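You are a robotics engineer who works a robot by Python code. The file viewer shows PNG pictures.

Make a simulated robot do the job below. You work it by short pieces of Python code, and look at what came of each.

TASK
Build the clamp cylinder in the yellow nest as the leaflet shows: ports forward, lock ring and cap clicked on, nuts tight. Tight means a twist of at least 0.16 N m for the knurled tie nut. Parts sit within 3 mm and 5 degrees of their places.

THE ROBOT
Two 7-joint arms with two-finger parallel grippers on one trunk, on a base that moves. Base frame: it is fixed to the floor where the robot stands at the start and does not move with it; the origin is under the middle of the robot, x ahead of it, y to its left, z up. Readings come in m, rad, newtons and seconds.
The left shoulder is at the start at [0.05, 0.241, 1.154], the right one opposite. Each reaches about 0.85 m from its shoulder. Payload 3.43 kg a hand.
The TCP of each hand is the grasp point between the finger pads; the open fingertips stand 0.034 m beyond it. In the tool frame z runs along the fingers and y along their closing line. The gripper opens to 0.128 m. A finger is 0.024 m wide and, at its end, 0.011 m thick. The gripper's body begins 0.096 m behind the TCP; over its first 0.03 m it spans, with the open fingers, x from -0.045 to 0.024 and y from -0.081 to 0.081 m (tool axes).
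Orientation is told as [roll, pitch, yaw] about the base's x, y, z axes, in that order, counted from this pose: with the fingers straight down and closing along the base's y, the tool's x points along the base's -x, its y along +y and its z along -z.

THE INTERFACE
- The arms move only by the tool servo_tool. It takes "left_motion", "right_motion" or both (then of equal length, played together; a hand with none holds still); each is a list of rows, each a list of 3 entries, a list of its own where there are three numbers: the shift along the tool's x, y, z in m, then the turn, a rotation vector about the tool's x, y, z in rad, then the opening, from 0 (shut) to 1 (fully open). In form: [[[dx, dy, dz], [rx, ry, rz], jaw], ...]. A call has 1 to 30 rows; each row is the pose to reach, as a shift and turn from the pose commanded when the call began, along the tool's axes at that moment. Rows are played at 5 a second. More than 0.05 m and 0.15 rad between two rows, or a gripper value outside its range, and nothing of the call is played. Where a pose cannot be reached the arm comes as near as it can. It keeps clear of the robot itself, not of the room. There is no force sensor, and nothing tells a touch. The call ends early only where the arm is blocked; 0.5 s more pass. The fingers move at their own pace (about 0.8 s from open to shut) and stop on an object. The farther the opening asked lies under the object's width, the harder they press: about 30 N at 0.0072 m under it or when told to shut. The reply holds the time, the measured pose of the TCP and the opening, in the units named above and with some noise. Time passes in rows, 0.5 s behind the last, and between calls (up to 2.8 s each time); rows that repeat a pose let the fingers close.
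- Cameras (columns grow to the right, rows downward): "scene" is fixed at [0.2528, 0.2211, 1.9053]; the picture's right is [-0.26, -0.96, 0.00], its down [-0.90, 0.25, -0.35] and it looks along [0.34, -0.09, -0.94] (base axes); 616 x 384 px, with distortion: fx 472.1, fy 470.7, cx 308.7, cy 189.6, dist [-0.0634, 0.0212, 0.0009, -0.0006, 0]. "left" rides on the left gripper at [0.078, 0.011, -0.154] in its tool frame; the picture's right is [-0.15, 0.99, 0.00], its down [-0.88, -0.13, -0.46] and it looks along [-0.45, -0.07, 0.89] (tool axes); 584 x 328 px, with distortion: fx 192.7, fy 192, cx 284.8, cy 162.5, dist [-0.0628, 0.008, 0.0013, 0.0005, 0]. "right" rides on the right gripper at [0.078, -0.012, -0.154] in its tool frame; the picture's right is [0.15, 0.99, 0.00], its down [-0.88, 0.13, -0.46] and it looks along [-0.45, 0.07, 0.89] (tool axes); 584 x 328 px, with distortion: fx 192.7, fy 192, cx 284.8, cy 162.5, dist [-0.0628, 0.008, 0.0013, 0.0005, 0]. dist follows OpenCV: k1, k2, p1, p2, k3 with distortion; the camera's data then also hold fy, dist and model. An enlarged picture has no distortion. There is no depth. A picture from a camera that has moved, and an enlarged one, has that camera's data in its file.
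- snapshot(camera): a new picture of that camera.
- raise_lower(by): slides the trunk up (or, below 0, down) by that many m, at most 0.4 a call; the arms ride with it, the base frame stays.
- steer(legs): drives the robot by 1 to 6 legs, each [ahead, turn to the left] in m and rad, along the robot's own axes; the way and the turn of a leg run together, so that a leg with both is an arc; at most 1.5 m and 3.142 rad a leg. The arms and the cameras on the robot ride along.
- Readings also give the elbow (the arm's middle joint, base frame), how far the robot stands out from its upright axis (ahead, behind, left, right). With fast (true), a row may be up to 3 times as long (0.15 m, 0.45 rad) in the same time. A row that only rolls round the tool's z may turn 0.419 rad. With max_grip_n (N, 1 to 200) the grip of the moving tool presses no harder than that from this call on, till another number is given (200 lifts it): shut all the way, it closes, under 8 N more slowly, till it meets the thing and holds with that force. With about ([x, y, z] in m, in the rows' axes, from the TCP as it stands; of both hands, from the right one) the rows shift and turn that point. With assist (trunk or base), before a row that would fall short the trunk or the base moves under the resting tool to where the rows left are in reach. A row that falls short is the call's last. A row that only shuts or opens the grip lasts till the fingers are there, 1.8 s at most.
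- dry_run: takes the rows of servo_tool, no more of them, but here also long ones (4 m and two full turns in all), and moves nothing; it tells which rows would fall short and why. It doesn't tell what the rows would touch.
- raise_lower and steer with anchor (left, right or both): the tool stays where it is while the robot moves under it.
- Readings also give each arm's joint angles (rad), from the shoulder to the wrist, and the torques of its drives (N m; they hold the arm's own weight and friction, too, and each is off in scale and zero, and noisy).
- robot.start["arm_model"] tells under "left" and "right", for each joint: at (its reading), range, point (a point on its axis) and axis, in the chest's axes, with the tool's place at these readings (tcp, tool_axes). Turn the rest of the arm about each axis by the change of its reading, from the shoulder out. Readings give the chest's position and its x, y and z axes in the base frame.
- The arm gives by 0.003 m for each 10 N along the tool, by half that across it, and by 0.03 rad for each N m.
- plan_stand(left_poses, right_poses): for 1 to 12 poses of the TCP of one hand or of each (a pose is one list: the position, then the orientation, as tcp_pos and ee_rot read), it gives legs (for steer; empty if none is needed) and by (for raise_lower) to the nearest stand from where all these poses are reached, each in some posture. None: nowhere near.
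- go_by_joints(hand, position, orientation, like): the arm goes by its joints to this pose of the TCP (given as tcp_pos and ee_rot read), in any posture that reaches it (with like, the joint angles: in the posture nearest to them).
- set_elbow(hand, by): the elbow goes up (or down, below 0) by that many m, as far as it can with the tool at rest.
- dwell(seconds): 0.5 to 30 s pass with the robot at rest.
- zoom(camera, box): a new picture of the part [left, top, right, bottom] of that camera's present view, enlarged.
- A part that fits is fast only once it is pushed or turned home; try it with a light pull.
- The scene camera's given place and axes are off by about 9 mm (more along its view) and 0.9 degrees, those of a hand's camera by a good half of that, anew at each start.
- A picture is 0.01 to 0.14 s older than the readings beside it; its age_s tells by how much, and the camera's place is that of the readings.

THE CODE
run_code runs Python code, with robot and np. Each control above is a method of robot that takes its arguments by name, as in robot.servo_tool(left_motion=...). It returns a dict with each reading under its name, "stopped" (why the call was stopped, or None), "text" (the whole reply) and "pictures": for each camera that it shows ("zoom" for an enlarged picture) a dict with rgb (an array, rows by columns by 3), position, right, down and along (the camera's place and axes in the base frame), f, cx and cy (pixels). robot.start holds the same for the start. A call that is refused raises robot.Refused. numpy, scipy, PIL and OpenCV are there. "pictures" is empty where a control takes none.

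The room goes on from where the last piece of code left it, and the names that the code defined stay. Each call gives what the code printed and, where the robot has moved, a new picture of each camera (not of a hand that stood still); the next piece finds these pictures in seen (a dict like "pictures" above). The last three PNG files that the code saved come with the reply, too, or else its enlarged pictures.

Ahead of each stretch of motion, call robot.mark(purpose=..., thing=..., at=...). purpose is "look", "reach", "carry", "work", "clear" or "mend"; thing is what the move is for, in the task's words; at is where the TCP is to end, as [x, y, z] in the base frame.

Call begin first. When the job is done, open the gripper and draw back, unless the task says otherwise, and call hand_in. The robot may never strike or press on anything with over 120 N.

Request:
begin()

```text
The code runs in /workdir/runs/start0.
t: 0.0
left_tcp_pos: [0.3178, 0.1935, 1.1783]
left_ee_rot: [-0.002, -0.001, 0.001]
left_opening: 0.1279
left_joint angles: [2.101, 0.798, -1.279, 1.943, -0.923, 2.011, -1.789]
left_joint torques: [9.16, -2.56, 4.86, -3.73, 0.01, 0.05, -0.03]
left_elbow: [0.2472, 0.4509, 1.2765]
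right_tcp_pos: [0.3712, -0.0347, 1.1502]
right_ee_rot: [0.0, -0.001, 0.0]
right_opening: 0.128
right_joint angles: [1.904, 0.269, -1.204, 1.634, -1.19, 1.981, -1.635]
right_joint torques: [13.46, 0.65, 5.66, -1.95, 0.17, 0.06, -0.09]
right_elbow: [0.3356, -0.3054, 1.2597]
trunk travel left (down, up): [-0.325, 0.076]
robot x, y, heading: [-0.001, -0.0023, 0.0]
stands out: [0.416, 0.28, 0.516, 0.37]
chest position: [0.0018, -0.001, 1.1531]
chest axes: [[1.0, 0.0, 0.0], [0.0, 1.0, 0.0], [0.0, 0.0, 1.0]]
at 0 s; pictures: scene, right, left
```

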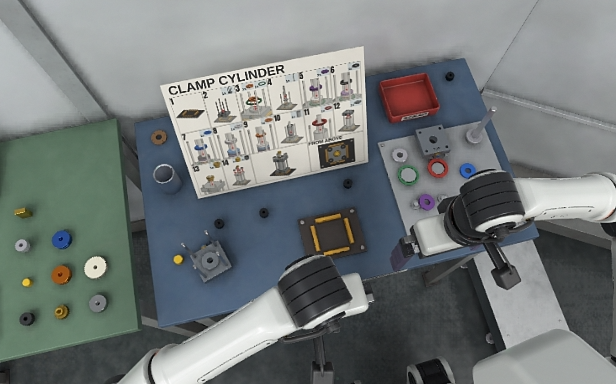

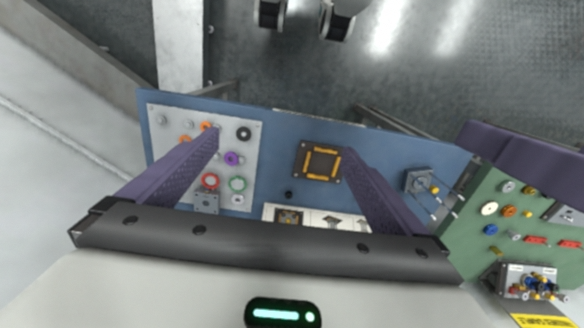

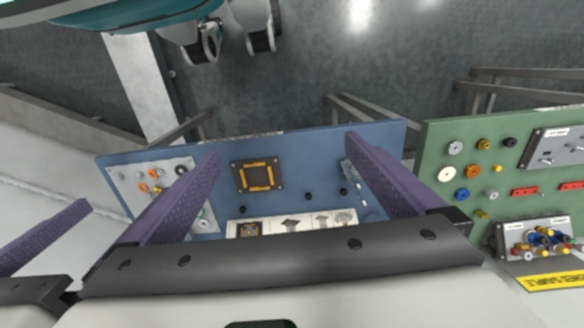

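```python
from PIL import Image
def save(p,name):
    Image.fromarray(p['rgb']).save(name)
r=robot.zoom(camera='scene',box=[150,40,380,210])
print(r['text']); p=r['pictures']['zoom']; print(p['rgb'].shape, {k:v for k,v in p.items() if k!='rgb'})
print(robot.start['arm_model'])
```

```text
2.23 times; it has an f, cx and cy of its own
(385, 616, 3) {'position': array([0.2528, 0.2211, 1.9053]), 'right': array([-0.2631, -0.9648,  0.    ]), 'down': array([-0.9044,  0.2466, -0.3482]), 'along': array([ 0.3359, -0.0916, -0.9374]), 'f': 1052.7, 'cx': 407.0, 'cy': 339.2, 'age_s': 0.035}
{'left': {'at': [2.10207, 0.79831, -1.2795, 1.94273, -0.9231, 2.00992, -1.78914], 'range': [[-1.15192, 2.96706], [-0.40143, 2.56563], [-2.56563, 2.56563], [0.03491, 2.51327], [-2.86234, 2.86234], [-2.00713, 2.00713], [-3.00197, 3.00197]], 'point': [[0.05, 0.1768, 0.0], [0.05, 0.2412, 0.0], [0.106, 0.3078, 0.0329], [0.2454, 0.4498, 0.1215], [0.2788, 0.3735, 0.1733], [0.3189, 0.1934, 0.2602], [0.3189, 0.1933, 0.2052]], 'axis': [[0.0, -1.0, 0.0], [-0.5066, 0.0, 0.8622], [-0.6017, -0.7162, -0.3536], [0.6627, -0.2005, -0.7216], [-0.1967, 0.8831, -0.426], [0.9761, 0.2174, -0.0001], [-0.0001, 0.0009, 1.0]], 'slides': [False, False, False, False, False, False, False], 'tcp': [0.3189, 0.1932, 0.0242], 'tool_axes': [[-1.0, -0.0008, -0.0001], [-0.0008, 1.0, -0.0009], [0.0001, -0.0009, -1.0]]}, 'right': {'at': [1.90346, 0.26948, -1.20375, 1.63433, -1.18979, 1.9813, -1.6352], 'range': [[-1.15192, 2.96706], [-0.40143, 2.56563], [-2.56563, 2.56563], [0.03491, 2.51327], [-2.86234, 2.86234], [-2.00713, 2.00713], [-3.00197, 3.00197]], 'point': [[0.05, -0.1767, 0.0], [0.05, -0.2411, 0.0], [0.1347, -0.2659, 0.0293], [0.3348, -0.3057, 0.106], [0.3588, -0.2221, 0.1512], [0.371, -0.0354, 0.2327], [0.371, -0.0354, 0.1777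]], 'axis': [[0.0, -1.0, 0.0], [0.3266, 0.0, -0.9452], [0.911, -0.2663, 0.3148], [-0.3952, -0.3459, 0.851], [0.0596, 0.9148, 0.3995], [-0.9979, 0.065, 0.0], [0.0001, 0.0005, -1.0]], 'slides': [False, False, False, False, False, False, False], 'tcp': [0.371, -0.0353, -0.0033], 'tool_axes': [[-1.0, 0.0006, -0.0001], [0.0006, 1.0, 0.0005], [0.0001, 0.0005, -1.0]]}}
at 0 s; pictures: 002_zoom.png
```

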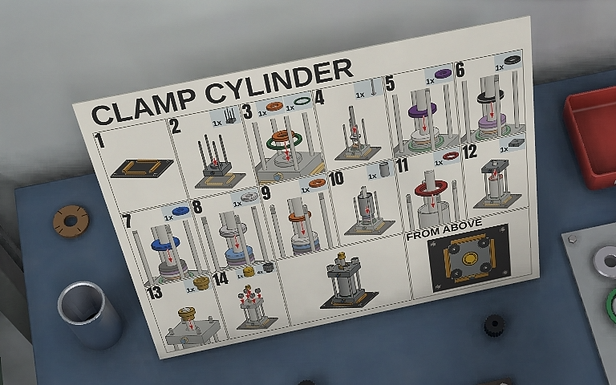

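```python
def Z(cam,box,name=None):
    r=robot.zoom(camera=cam,box=box); p=r['pictures']['zoom']
    if name: save(p,name)
    return p
def Zc(cam,cx,cy,w=100,name=None):
    h=w*384/616 if cam=='scene' else w*328/584
    return Z(cam,[cx-w/2,cy-h/2,cx+w/2,cy+h/2],name)
def up(p,name,s=2):
    im=Image.fromarray(p['rgb']); im=im.resize((im.width*s,im.height*s),Image.LANCZOS); im.save(name)
up(Zc('scene',210,108,90),'a.png')
up(Zc('scene',272,98,90),'b.png')
up(Zc('scene',330,88,90),'c.png')
```

```text
at 0 s; pictures: a.png, b.png, c.png
```

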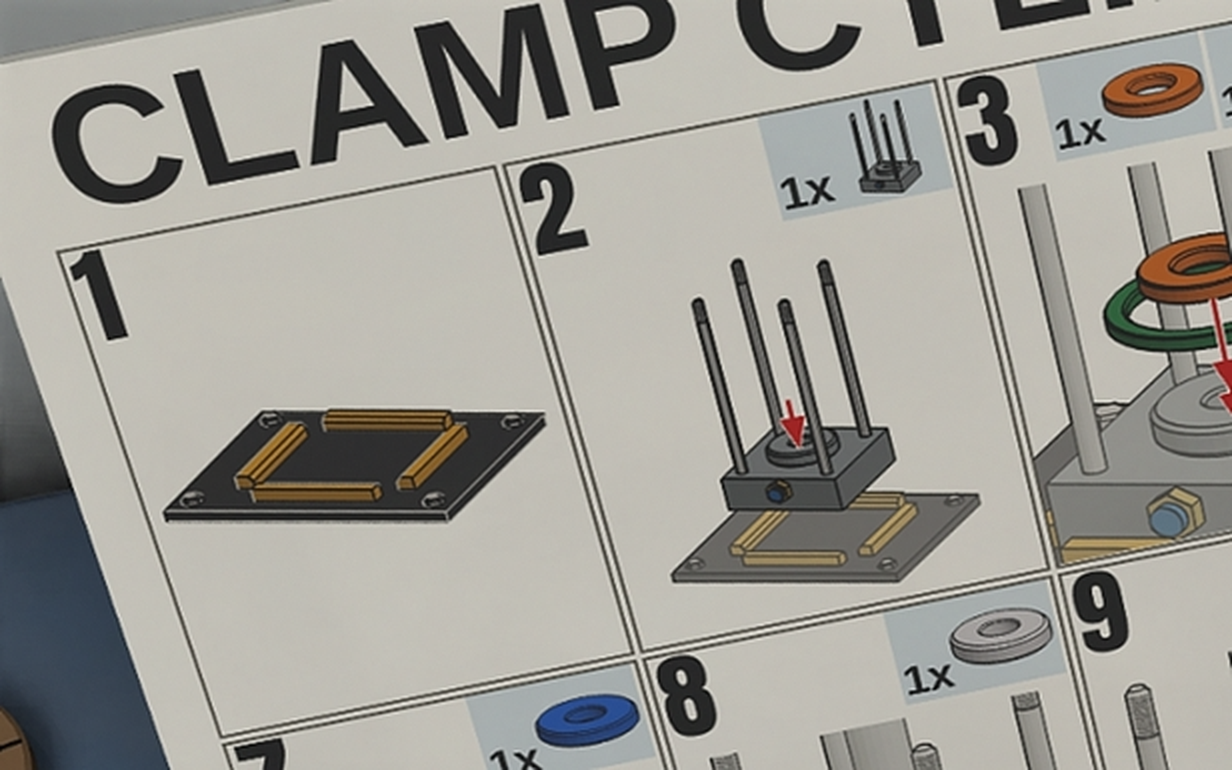

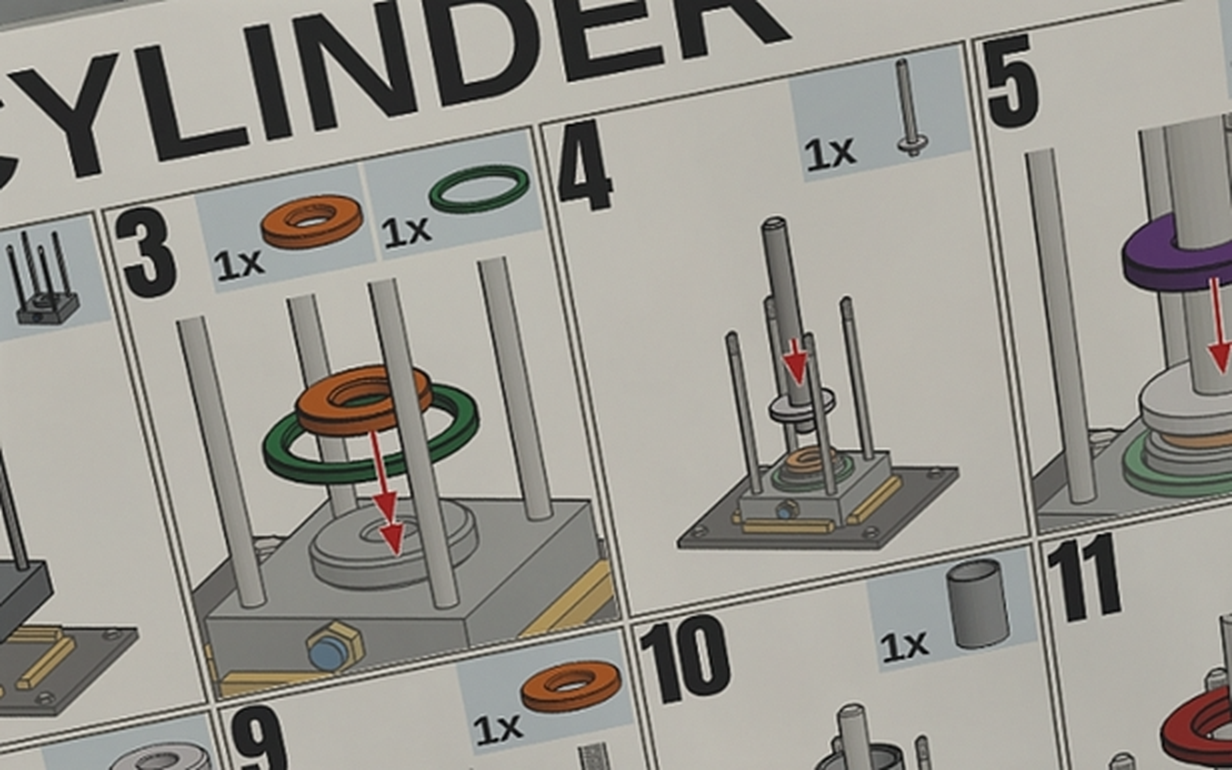

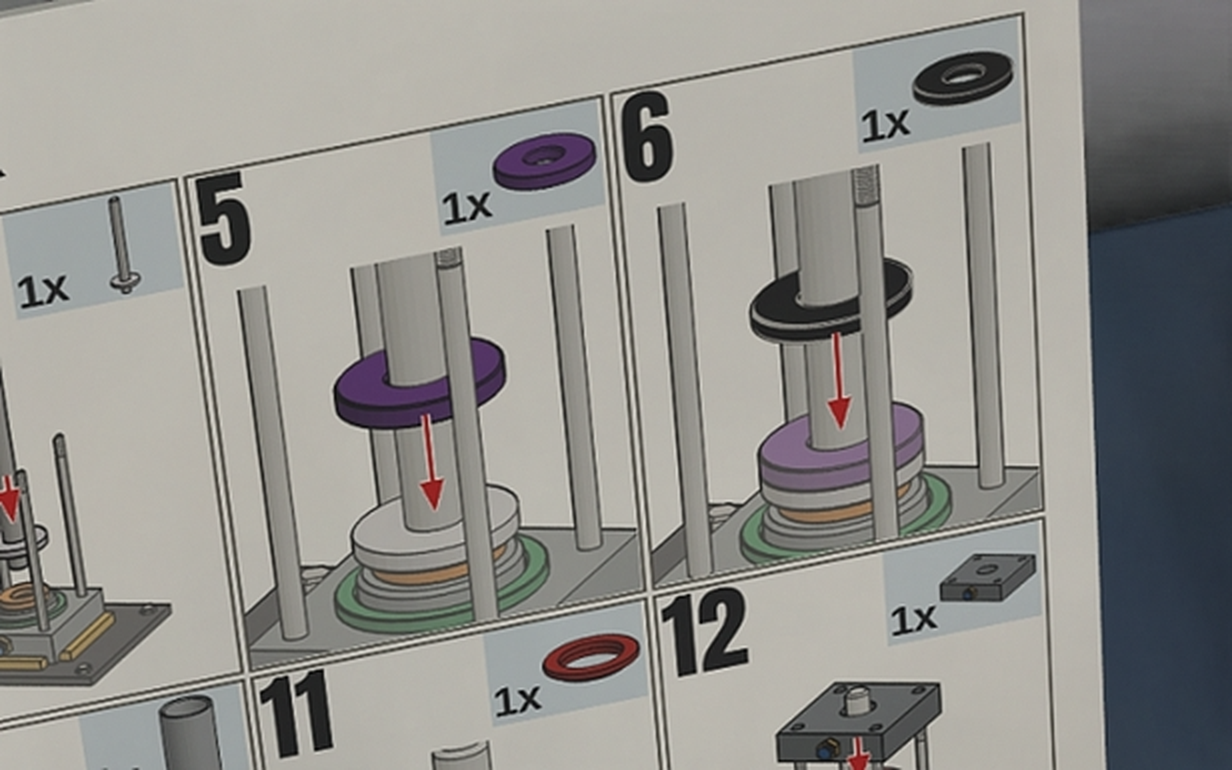

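```python
up(Zc('scene',215,147,90),'a.png')
up(Zc('scene',275,135,90),'b.png')
up(Zc('scene',330,125,90),'c.png')
```

```text
at 0 s; pictures: a.png, b.png, c.png
```

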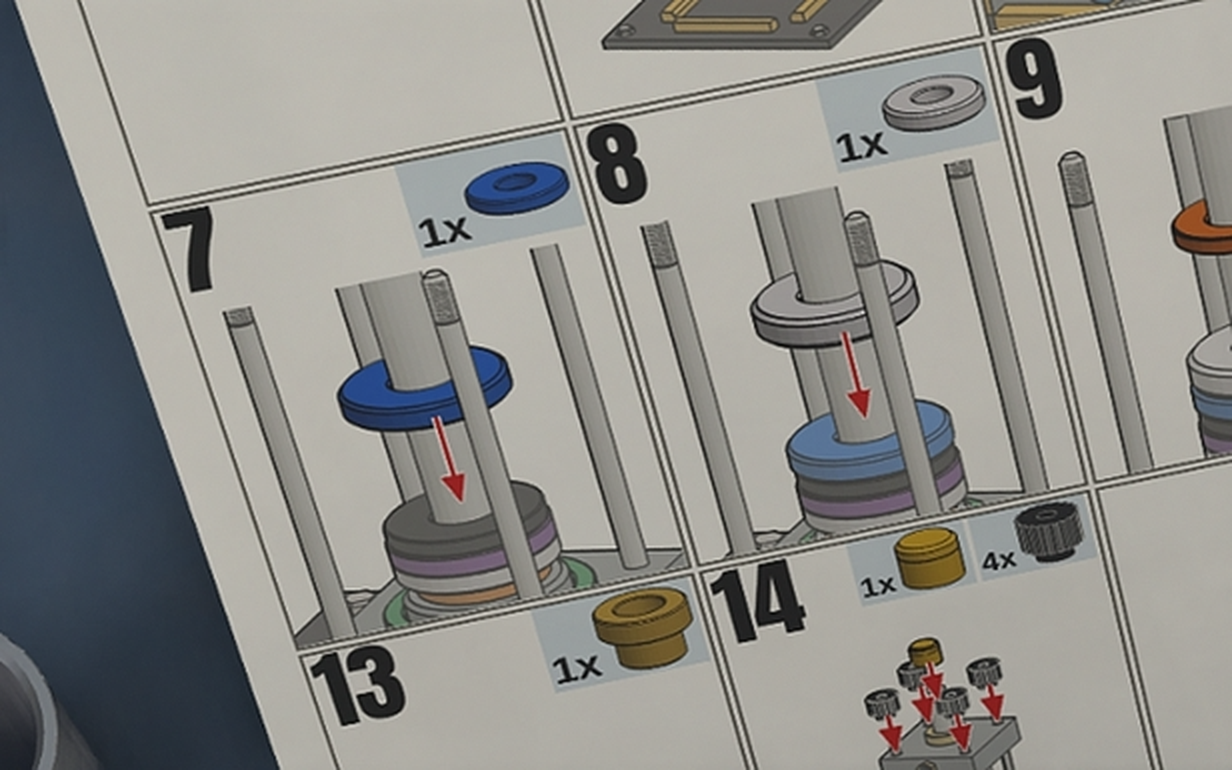

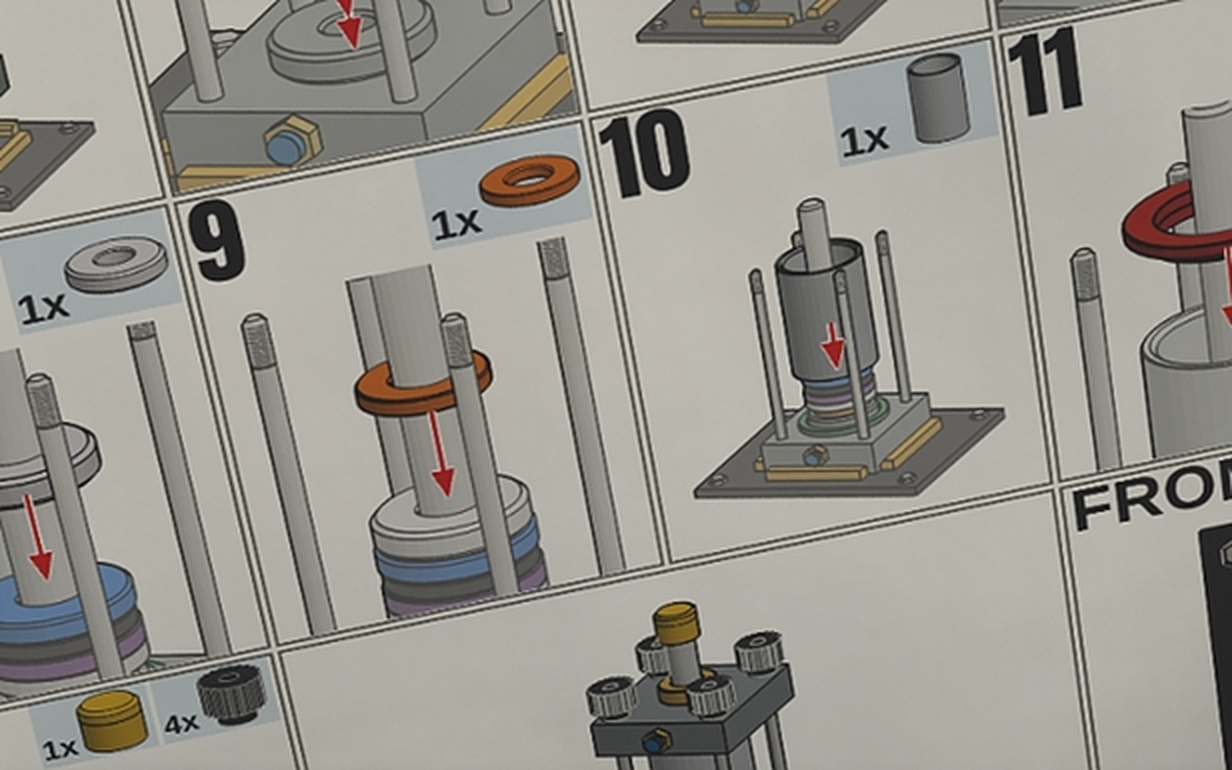

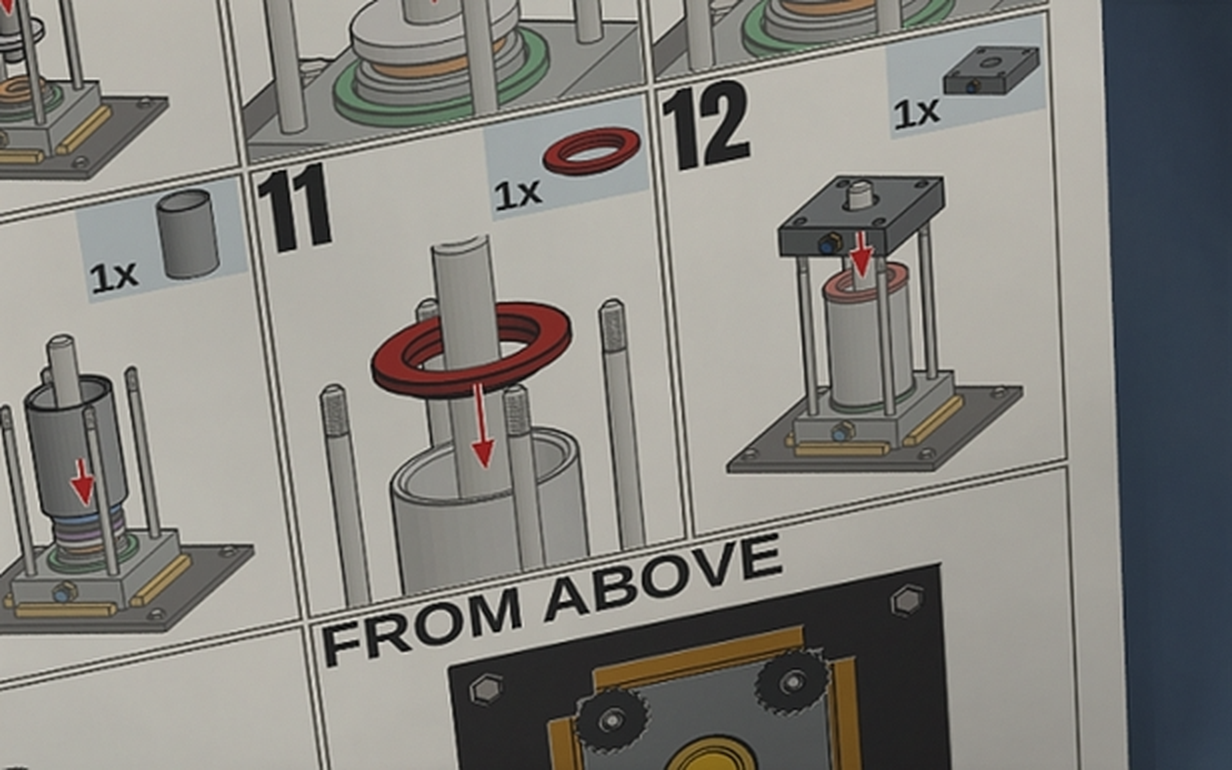

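```python
up(Zc('scene',225,178,90),'a.png')
up(Zc('scene',280,165,90),'b.png')
up(Zc('scene',335,155,90),'c.png')
```

```text
at 0 s; pictures: a.png, b.png, c.png
```

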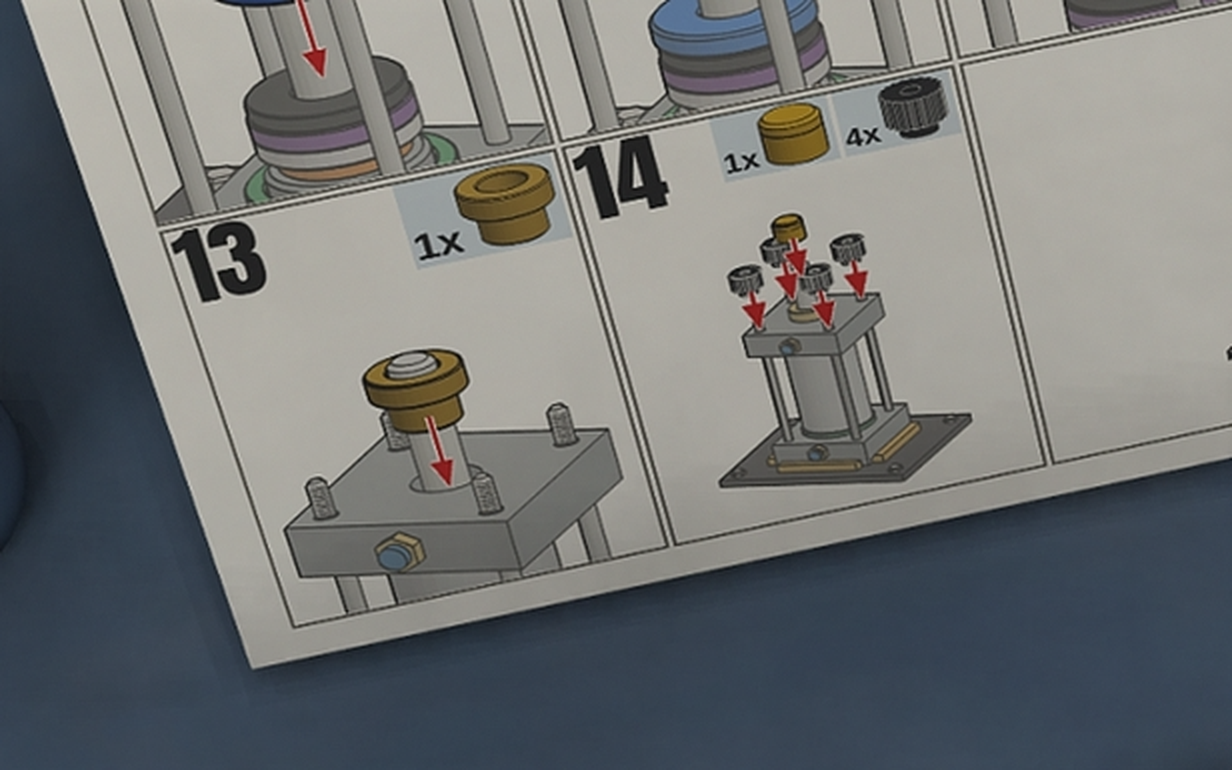

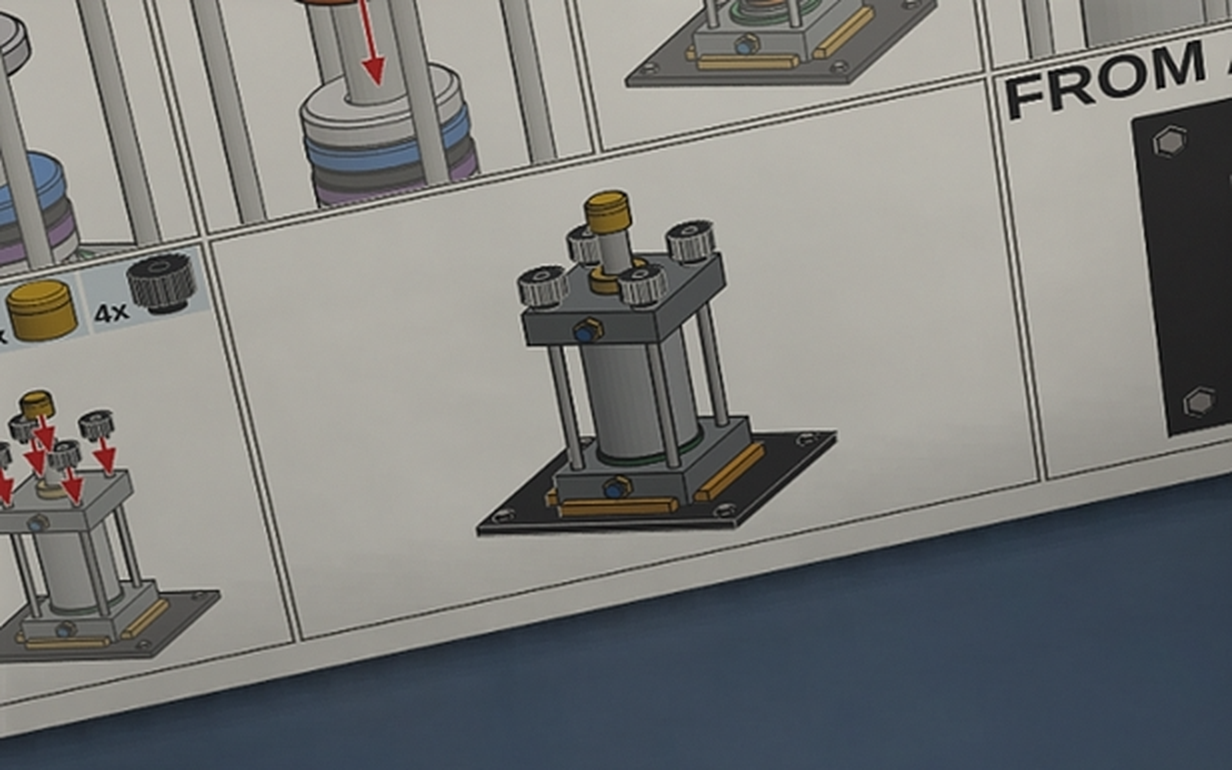

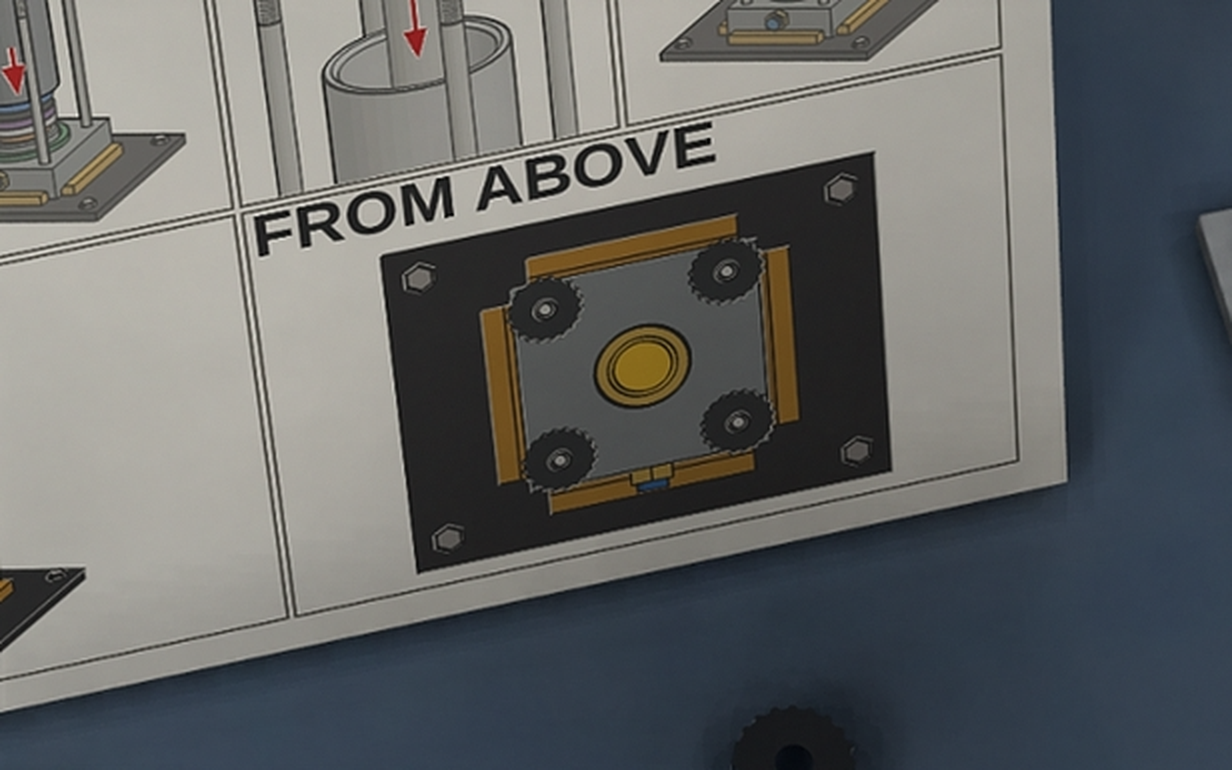

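```python
up(Zc('scene',440,150,140),'a.png')
up(Zc('scene',200,245,110),'b.png')
up(Zc('scene',330,225,110),'c.png')
```

```text
at 0 s; pictures: a.png, b.png, c.png
```

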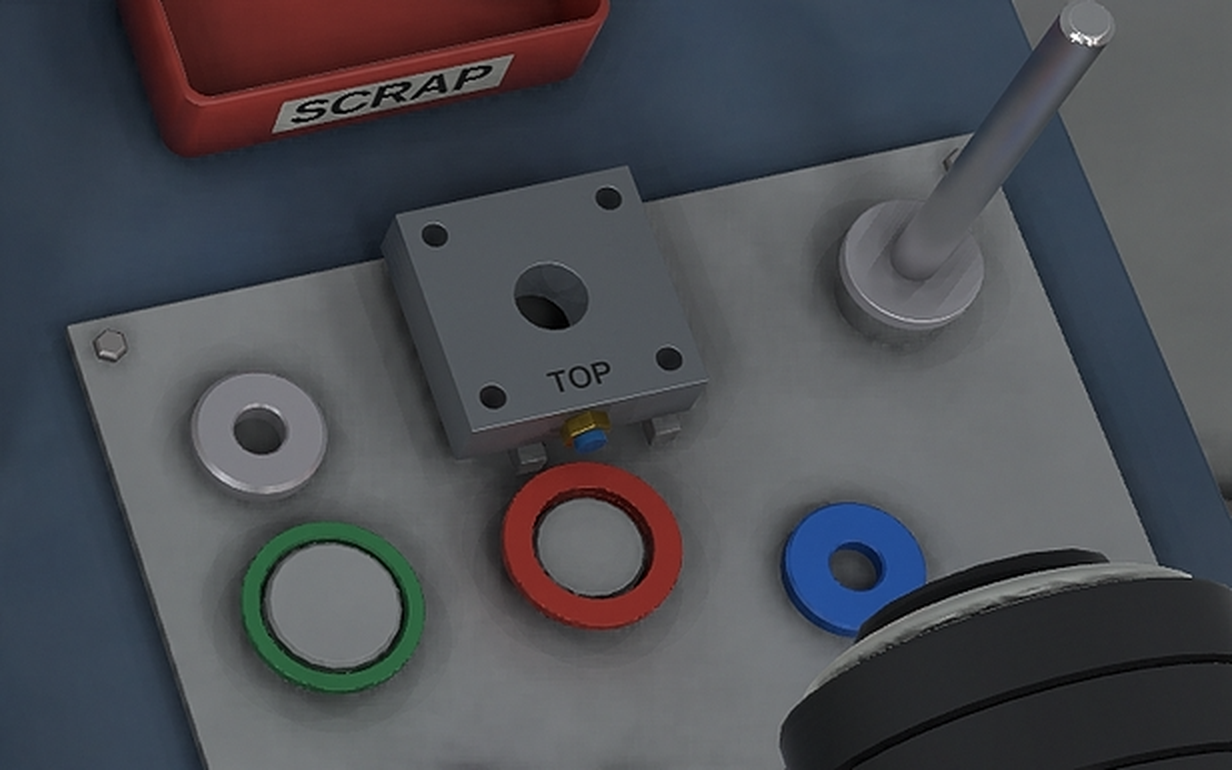

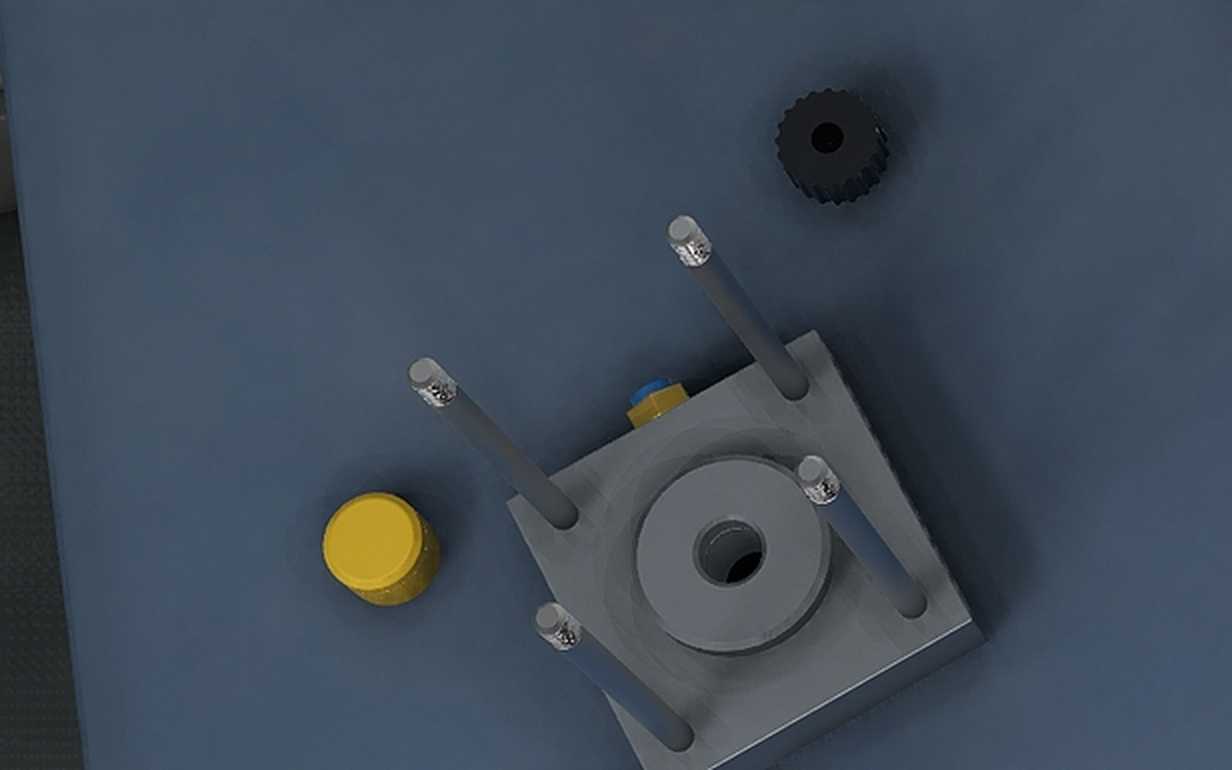

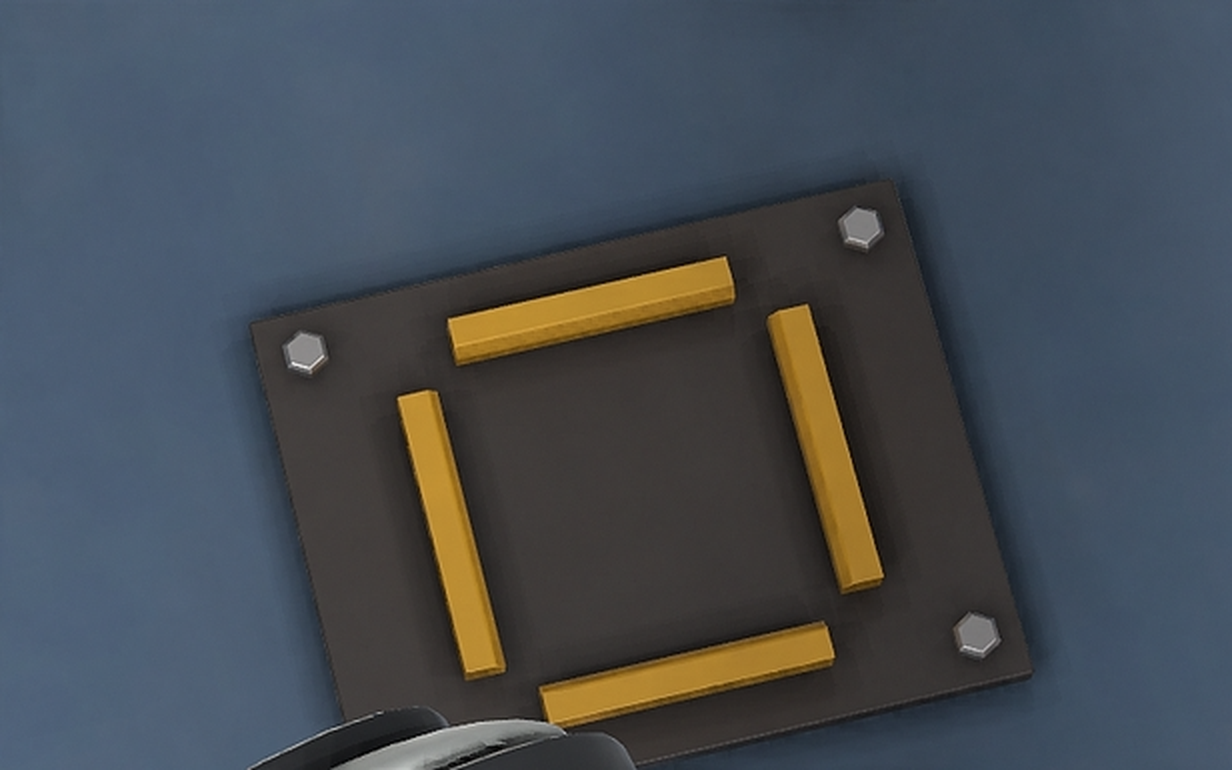

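```python
up(Zc('right',205,160,170),'a.png')
up(Zc('left',160,190,150),'b.png')
up(Zc('scene',180,165,130),'c.png')
```

```text
at 0 s; pictures: a.png, b.png, c.png
```

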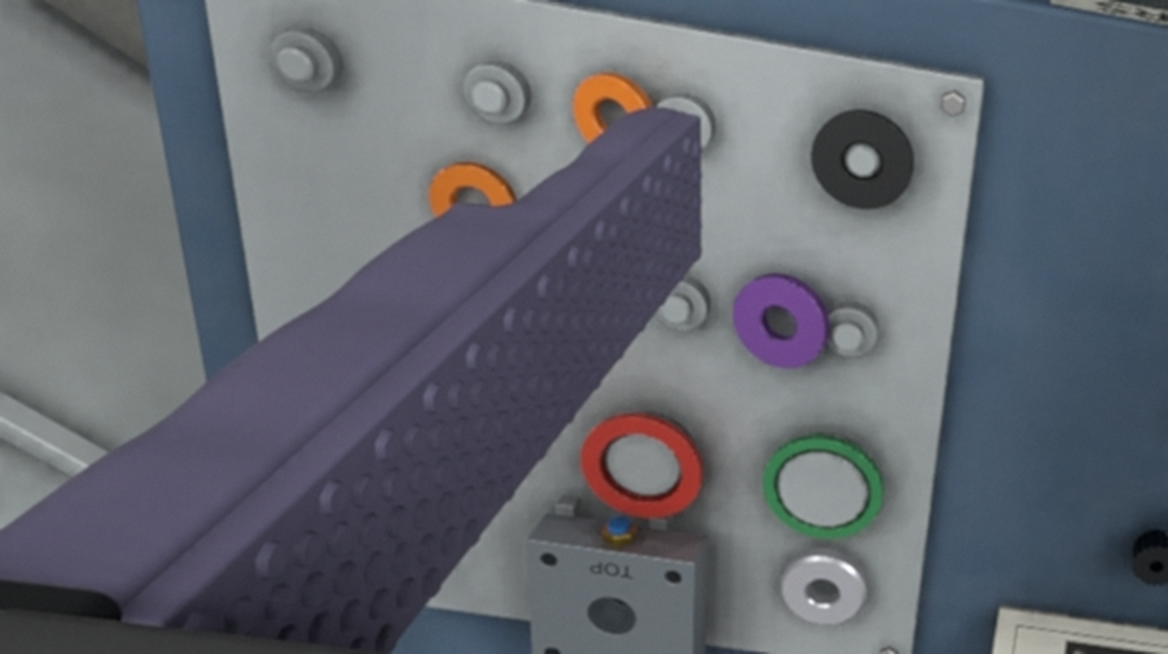

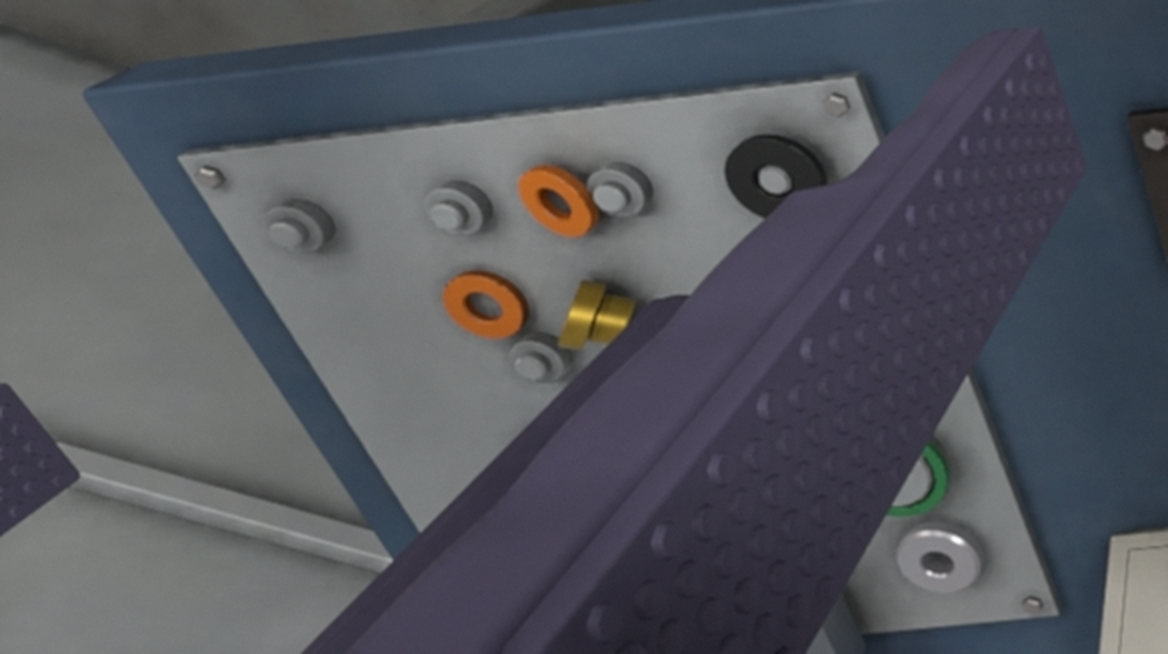

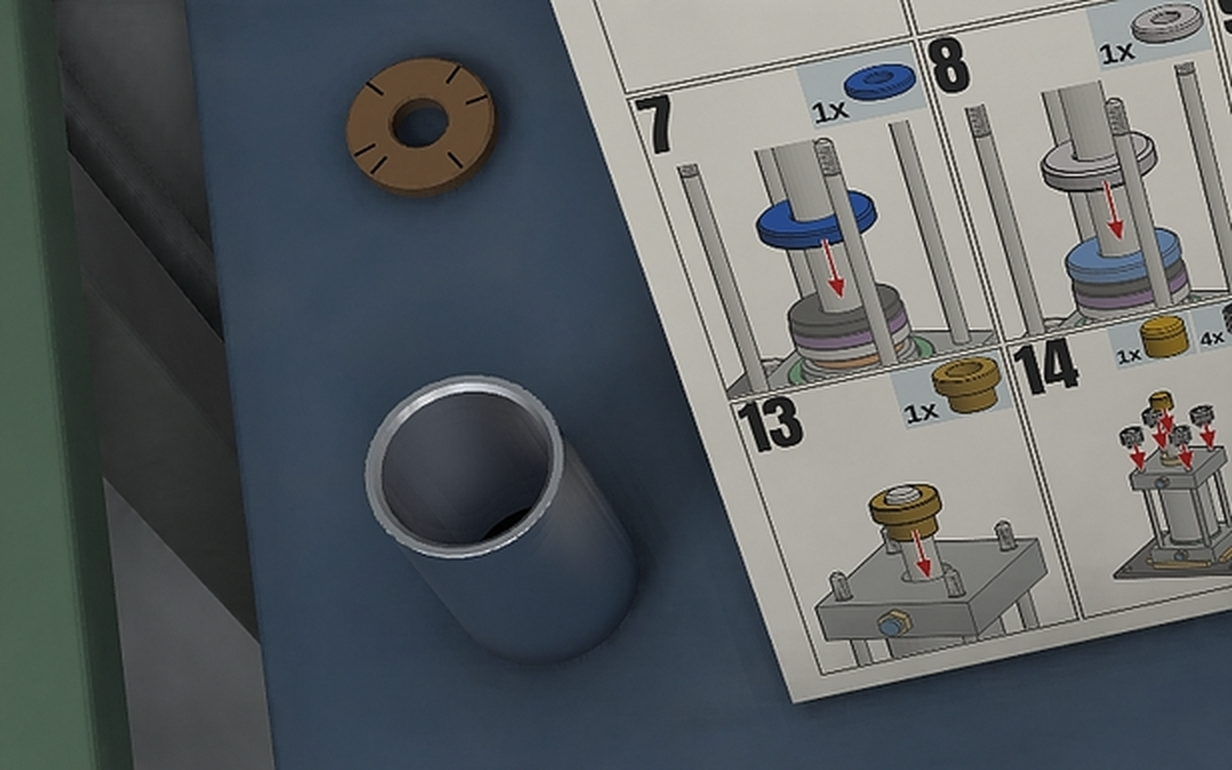

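```python
import time, cv2, json
from scipy.spatial.transform import Rotation as Rot
print({k:(v if k not in('pictures','arm_model','text') else '..') for k,v in robot.start.items()})
for c in ['scene','left','right']:
    print(c,{k:v for k,v in robot.start['pictures'][c].items() if k!='rgb'})
r=robot.snapshot(camera='left'); print(r['text'], r.keys()); print({k:v for k,v in r['pictures']['left'].items() if k!='rgb'})
r=robot.snapshot(camera='left'); print({k:v for k,v in r['pictures']['left'].items() if k!='rgb'})
r=robot.zoom(camera='left',box=[200,120,300,176]); print(r['text'], r.keys());print({k:v for k,v in r['pictures']['zoom'].items() if k!='rgb'})
import os; print(os.listdir('.'))
```

```text
{'stopped': None, 'text': '..', 't': 0.0, 'left_tcp_pos': [0.3178, 0.1935, 1.1783], 'left_ee_rot': [-0.002, -0.001, 0.001], 'left_opening': 0.1279, 'left_joint angles': [2.101, 0.798, -1.279, 1.943, -0.923, 2.011, -1.789], 'left_joint torques': [9.16, -2.56, 4.86, -3.73, 0.01, 0.05, -0.03], 'left_elbow': [0.2472, 0.4509, 1.2765], 'right_tcp_pos': [0.3712, -0.0347, 1.1502], 'right_ee_rot': [0.0, -0.001, 0.0], 'right_opening': 0.128, 'right_joint angles': [1.904, 0.269, -1.204, 1.634, -1.19, 1.981, -1.635], 'right_joint torques': [13.46, 0.65, 5.66, -1.95, 0.17, 0.06, -0.09], 'right_elbow': [0.3356, -0.3054, 1.2597], 'trunk travel left (down, up)': [-0.325, 0.076], 'robot x, y, heading': [-0.001, -0.0023, 0.0], 'stands out': [0.416, 0.28, 0.516, 0.37], 'chest position': [0.0018, -0.001, 1.1531], 'chest axes': [[1.0, 0.0, 0.0], [0.0, 1.0, 0.0], [0.0, 0.0, 1.0]], 'pictures': '..', 'arm_model': '..'}
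scene {'position': array([0.2528, 0.2211, 1.9053]), 'right': array([-0.2631, -0.9648,  0.    ]), 'down': array([-0.9044,  0.2466, -0.3482]), 'along': array([ 0.3359, -0.0916, -0.9374]), 'f': 472.1, 'cx': 308.7, 'cy': 189.6, 'fy': 470.7, 'dist': array([-0.0634,  0.0212,  0.0009, -0.0006,  0.    ]), 'model': 'radial', 'age_s': 0.035}
left {'position': array([0.2417, 0.2053, 1.3323]), 'right': array([ 0.1452,  0.9894, -0.0019]), 'down': array([ 0.8806, -0.1284,  0.4562]), 'along': array([ 0.4512, -0.068 , -0.8898]), 'f': 192.7, 'cx': 284.8, 'cy': 162.5, 'fy': 192.0, 'dist': array([-0.0628,  0.008 ,  0.0013,  0.0005,  0.    ]), 'model': 'radial', 'age_s': 0.053}
right {'position': array([ 0.2923, -0.0479,  1.3038]), 'right': array([-1.439e-01,  9.896e-01,  6.000e-04]), 'down': array([0.8805, 0.1277, 0.4565]), 'along': array([ 0.4517,  0.0662, -0.8898]), 'f': 192.7, 'cx': 284.8, 'cy': 162.5, 'fy': 192.0, 'dist': array([-0.0628,  0.008 ,  0.0013,  0.0005,  0.    ]), 'model': 'radial', 'age_s': 0.051}
taken dict_keys(['stopped', 'text', 'taken', 'pictures'])
{'position': array([0.2417, 0.2053, 1.3323]), 'right': array([ 0.1452,  0.9894, -0.0019]), 'down': array([ 0.8806, -0.1284,  0.4562]), 'along': array([ 0.4512, -0.068 , -0.8898]), 'f': 192.7, 'cx': 284.8, 'cy': 162.5, 'fy': 192.0, 'dist': array([-0.0628,  0.008 ,  0.0013,  0.0005,  0.    ]), 'model': 'radial', 'age_s': 0.053}
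{'position': array([0.2417, 0.2053, 1.3323]), 'right': array([ 0.1452,  0.9894, -0.0019]), 'down': array([ 0.8806, -0.1284,  0.4562]), 'along': array([ 0.4512, -0.068 , -0.8898]), 'f': 192.7, 'cx': 284.8, 'cy': 162.5, 'fy': 192.0, 'dist': array([-0.0628,  0.008 ,  0.0013,  0.0005,  0.    ]), 'model': 'radial', 'age_s': 0.053}
5.73 times; it has an f, cx and cy of its own dict_keys(['stopped', 'text', '5.73 times; it has an f, cx and cy of its own', 'pictures'])
{'position': array([0.2417, 0.2053, 1.3323]), 'right': array([ 0.1452,  0.9894, -0.0019]), 'down': array([ 0.8806, -0.1284,  0.4562]), 'along': array([ 0.4512, -0.068 , -0.8898]), 'f': 1104.6, 'cx': 495.3, 'cy': 248.9, 'age_s': 0.053}
['now.json', '.link', '.new', 'a.png', '.mark', 'c.png', '.shown', 'printed.txt', 'pics', 'b.png']
at 0 s; pictures: 020_zoom.png
```

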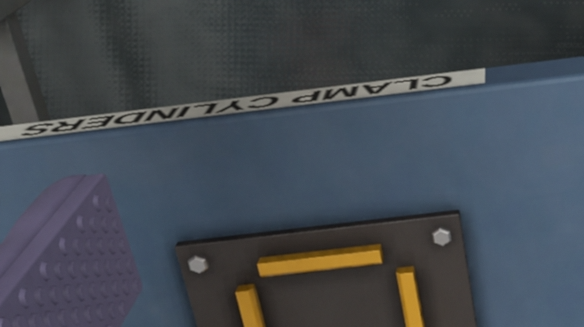

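```python
from PIL import ImageDraw
SZ={'scene':(616,384),'left':(584,328),'right':(584,328)}
INTR={c:{k:robot.start['pictures'][c][k] for k in('f','fy','cx','cy','dist')} for c in SZ}
CORR={c:np.zeros(6) for c in SZ}   # dt (cam axes), dw (cam axes)
def Zp(cam,box):
    p=dict(robot.zoom(camera=cam,box=[float(b) for b in box])['pictures']['zoom']); p['cam']=cam; return p
def mosaic(cam,box,s=6):
    W,H=SZ[cam]; w=W/s; h=H/s
    x0,y0,x1,y1=box
    nx=max(1,int(np.ceil((x1-x0-w)/(w*0.85)))+1); ny=max(1,int(np.ceil((y1-y0-h)/(h*0.85)))+1)
    xs=np.linspace(x0,max(x0,x1-w),nx); ys=np.linspace(y0,max(y0,y1-h),ny)
    tiles=[]
    for y in ys:
        for x in xs:
            x=min(max(x,0),W-w); y=min(max(y,0),H-h)
            tiles.append(Zp(cam,[x,y,x+w,y+h]))
    F=INTR[cam]['f']*s
    ext=[]
    for t in tiles:
        hh,ww=t['rgb'].shape[:2]
        ext.append([(0-t['cx'])/t['f'],(0-t['cy'])/t['f'],(ww-1-t['cx'])/t['f'],(hh-1-t['cy'])/t['f']])
    ext=np.array(ext); a=ext[:,0].min(); b=ext[:,1].min(); c=ext[:,2].max(); d=ext[:,3].max()
    cx=-a*F; cy=-b*F; OW=int((c-a)*F)+1; OH=int((d-b)*F)+1
    acc=np.zeros((OH,OW,3),np.float32); wt=np.zeros((OH,OW),np.float32)
    for t in tiles:
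        k=F/t['f']; M=np.array([[k,0,cx-k*t['cx']],[0,k,cy-k*t['cy']]])
        hh,ww=t['rgb'].shape[:2]
        m=np.minimum.outer(np.minimum(np.arange(hh),np.arange(hh)[::-1]),np.minimum(np.arange(ww),np.arange(ww)[::-1])).astype(np.float32)+0.01
        m=np.minimum(m,20)
        mm=cv2.warpAffine(m,M,(OW,OH),flags=cv2.INTER_LINEAR)
        im=cv2.warpAffine(t['rgb'].astype(np.float32),M,(OW,OH),flags=cv2.INTER_CUBIC,borderMode=cv2.BORDER_REPLICATE)
        acc+=im*mm[...,None]; wt+=mm
    out=dict(tiles[0]); out['rgb']=np.clip(acc/np.maximum(wt,1e-6)[...,None],0,255).astype(np.uint8); out.update(f=F,cx=cx,cy=cy)
    return out
def campose(p,corr=None):
    R=np.array([p['right'],p['down'],p['along']],float).T
    U,_,Vt=np.linalg.svd(R); R=U@Vt
    c=(corr or CORR)[p['cam']]
    return np.array(p['position'])+R@c[:3], R@Rot.from_rotvec(c[3:]).as_matrix()
def proj(p,X,corr=None):
    o,R=campose(p,corr); q=(np.atleast_2d(X)-o)@R
    x=q[:,0]/q[:,2]; y=q[:,1]/q[:,2]
    if 'dist' in p:
        k1,k2,p1,p2,k3=p['dist']; r2=x*x+y*y; g=1+k1*r2+k2*r2*r2
        x,y=x*g+2*p1*x*y+p2*(r2+2*x*x), y*g+p1*(r2+2*y*y)+2*p2*x*y
    uv=np.stack([x*p['f']+p['cx'],y*p.get('fy',p['f'])+p['cy']],1)
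    return uv[0] if np.ndim(X)==1 else uv
def ray(p,uv,corr=None):
    o,R=campose(p,corr)
    if 'dist' in p:
        K=np.array([[p['f'],0,p['cx']],[0,p['fy'],p['cy']],[0,0,1]])
        x,y=cv2.undistortPoints(np.array([[uv]],float),K,np.array(p['dist']))[0,0]
    else: x=(uv[0]-p['cx'])/p['f']; y=(uv[1]-p['cy'])/p['f']
    d=R@np.array([x,y,1.]); return o,d/np.linalg.norm(d)
def onz(p,uv,z,corr=None):
    o,d=ray(p,uv,corr); return o+d*(z-o[2])/d[2]
def tri(obs,corr=None):
    A=np.zeros((3,3)); b=np.zeros(3); rs=[ray(p,uv,corr) for p,uv in obs]
    for o,d in rs:
        M=np.eye(3)-np.outer(d,d); A+=M; b+=M@o
    X=np.linalg.solve(A,b)
    return X,[float(np.linalg.norm((np.eye(3)-np.outer(d,d))@(X-o))) for o,d in rs]
np.set_printoptions(precision=4,suppress=True,linewidth=150)
t0=time.time()
S0=mosaic('scene',[130,50,545,330]); print(time.time()-t0,S0['rgb'].shape)
L0=mosaic('left',[90,120,410,260]); print(time.time()-t0,L0['rgb'].shape)
R0=mosaic('right',[130,85,480,240]); print(time.time()-t0,R0['rgb'].shape)
save(S0,'a.png'); save(L0,'b.png'); save(R0,'c.png')
```

```text
38.55241870880127 (1721, 2537, 3)
51.48410248756409 (918, 2054, 3)
72.99135231971741 (1011, 2240, 3)
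at 0 s; pictures: none, as the robot has not moved
```

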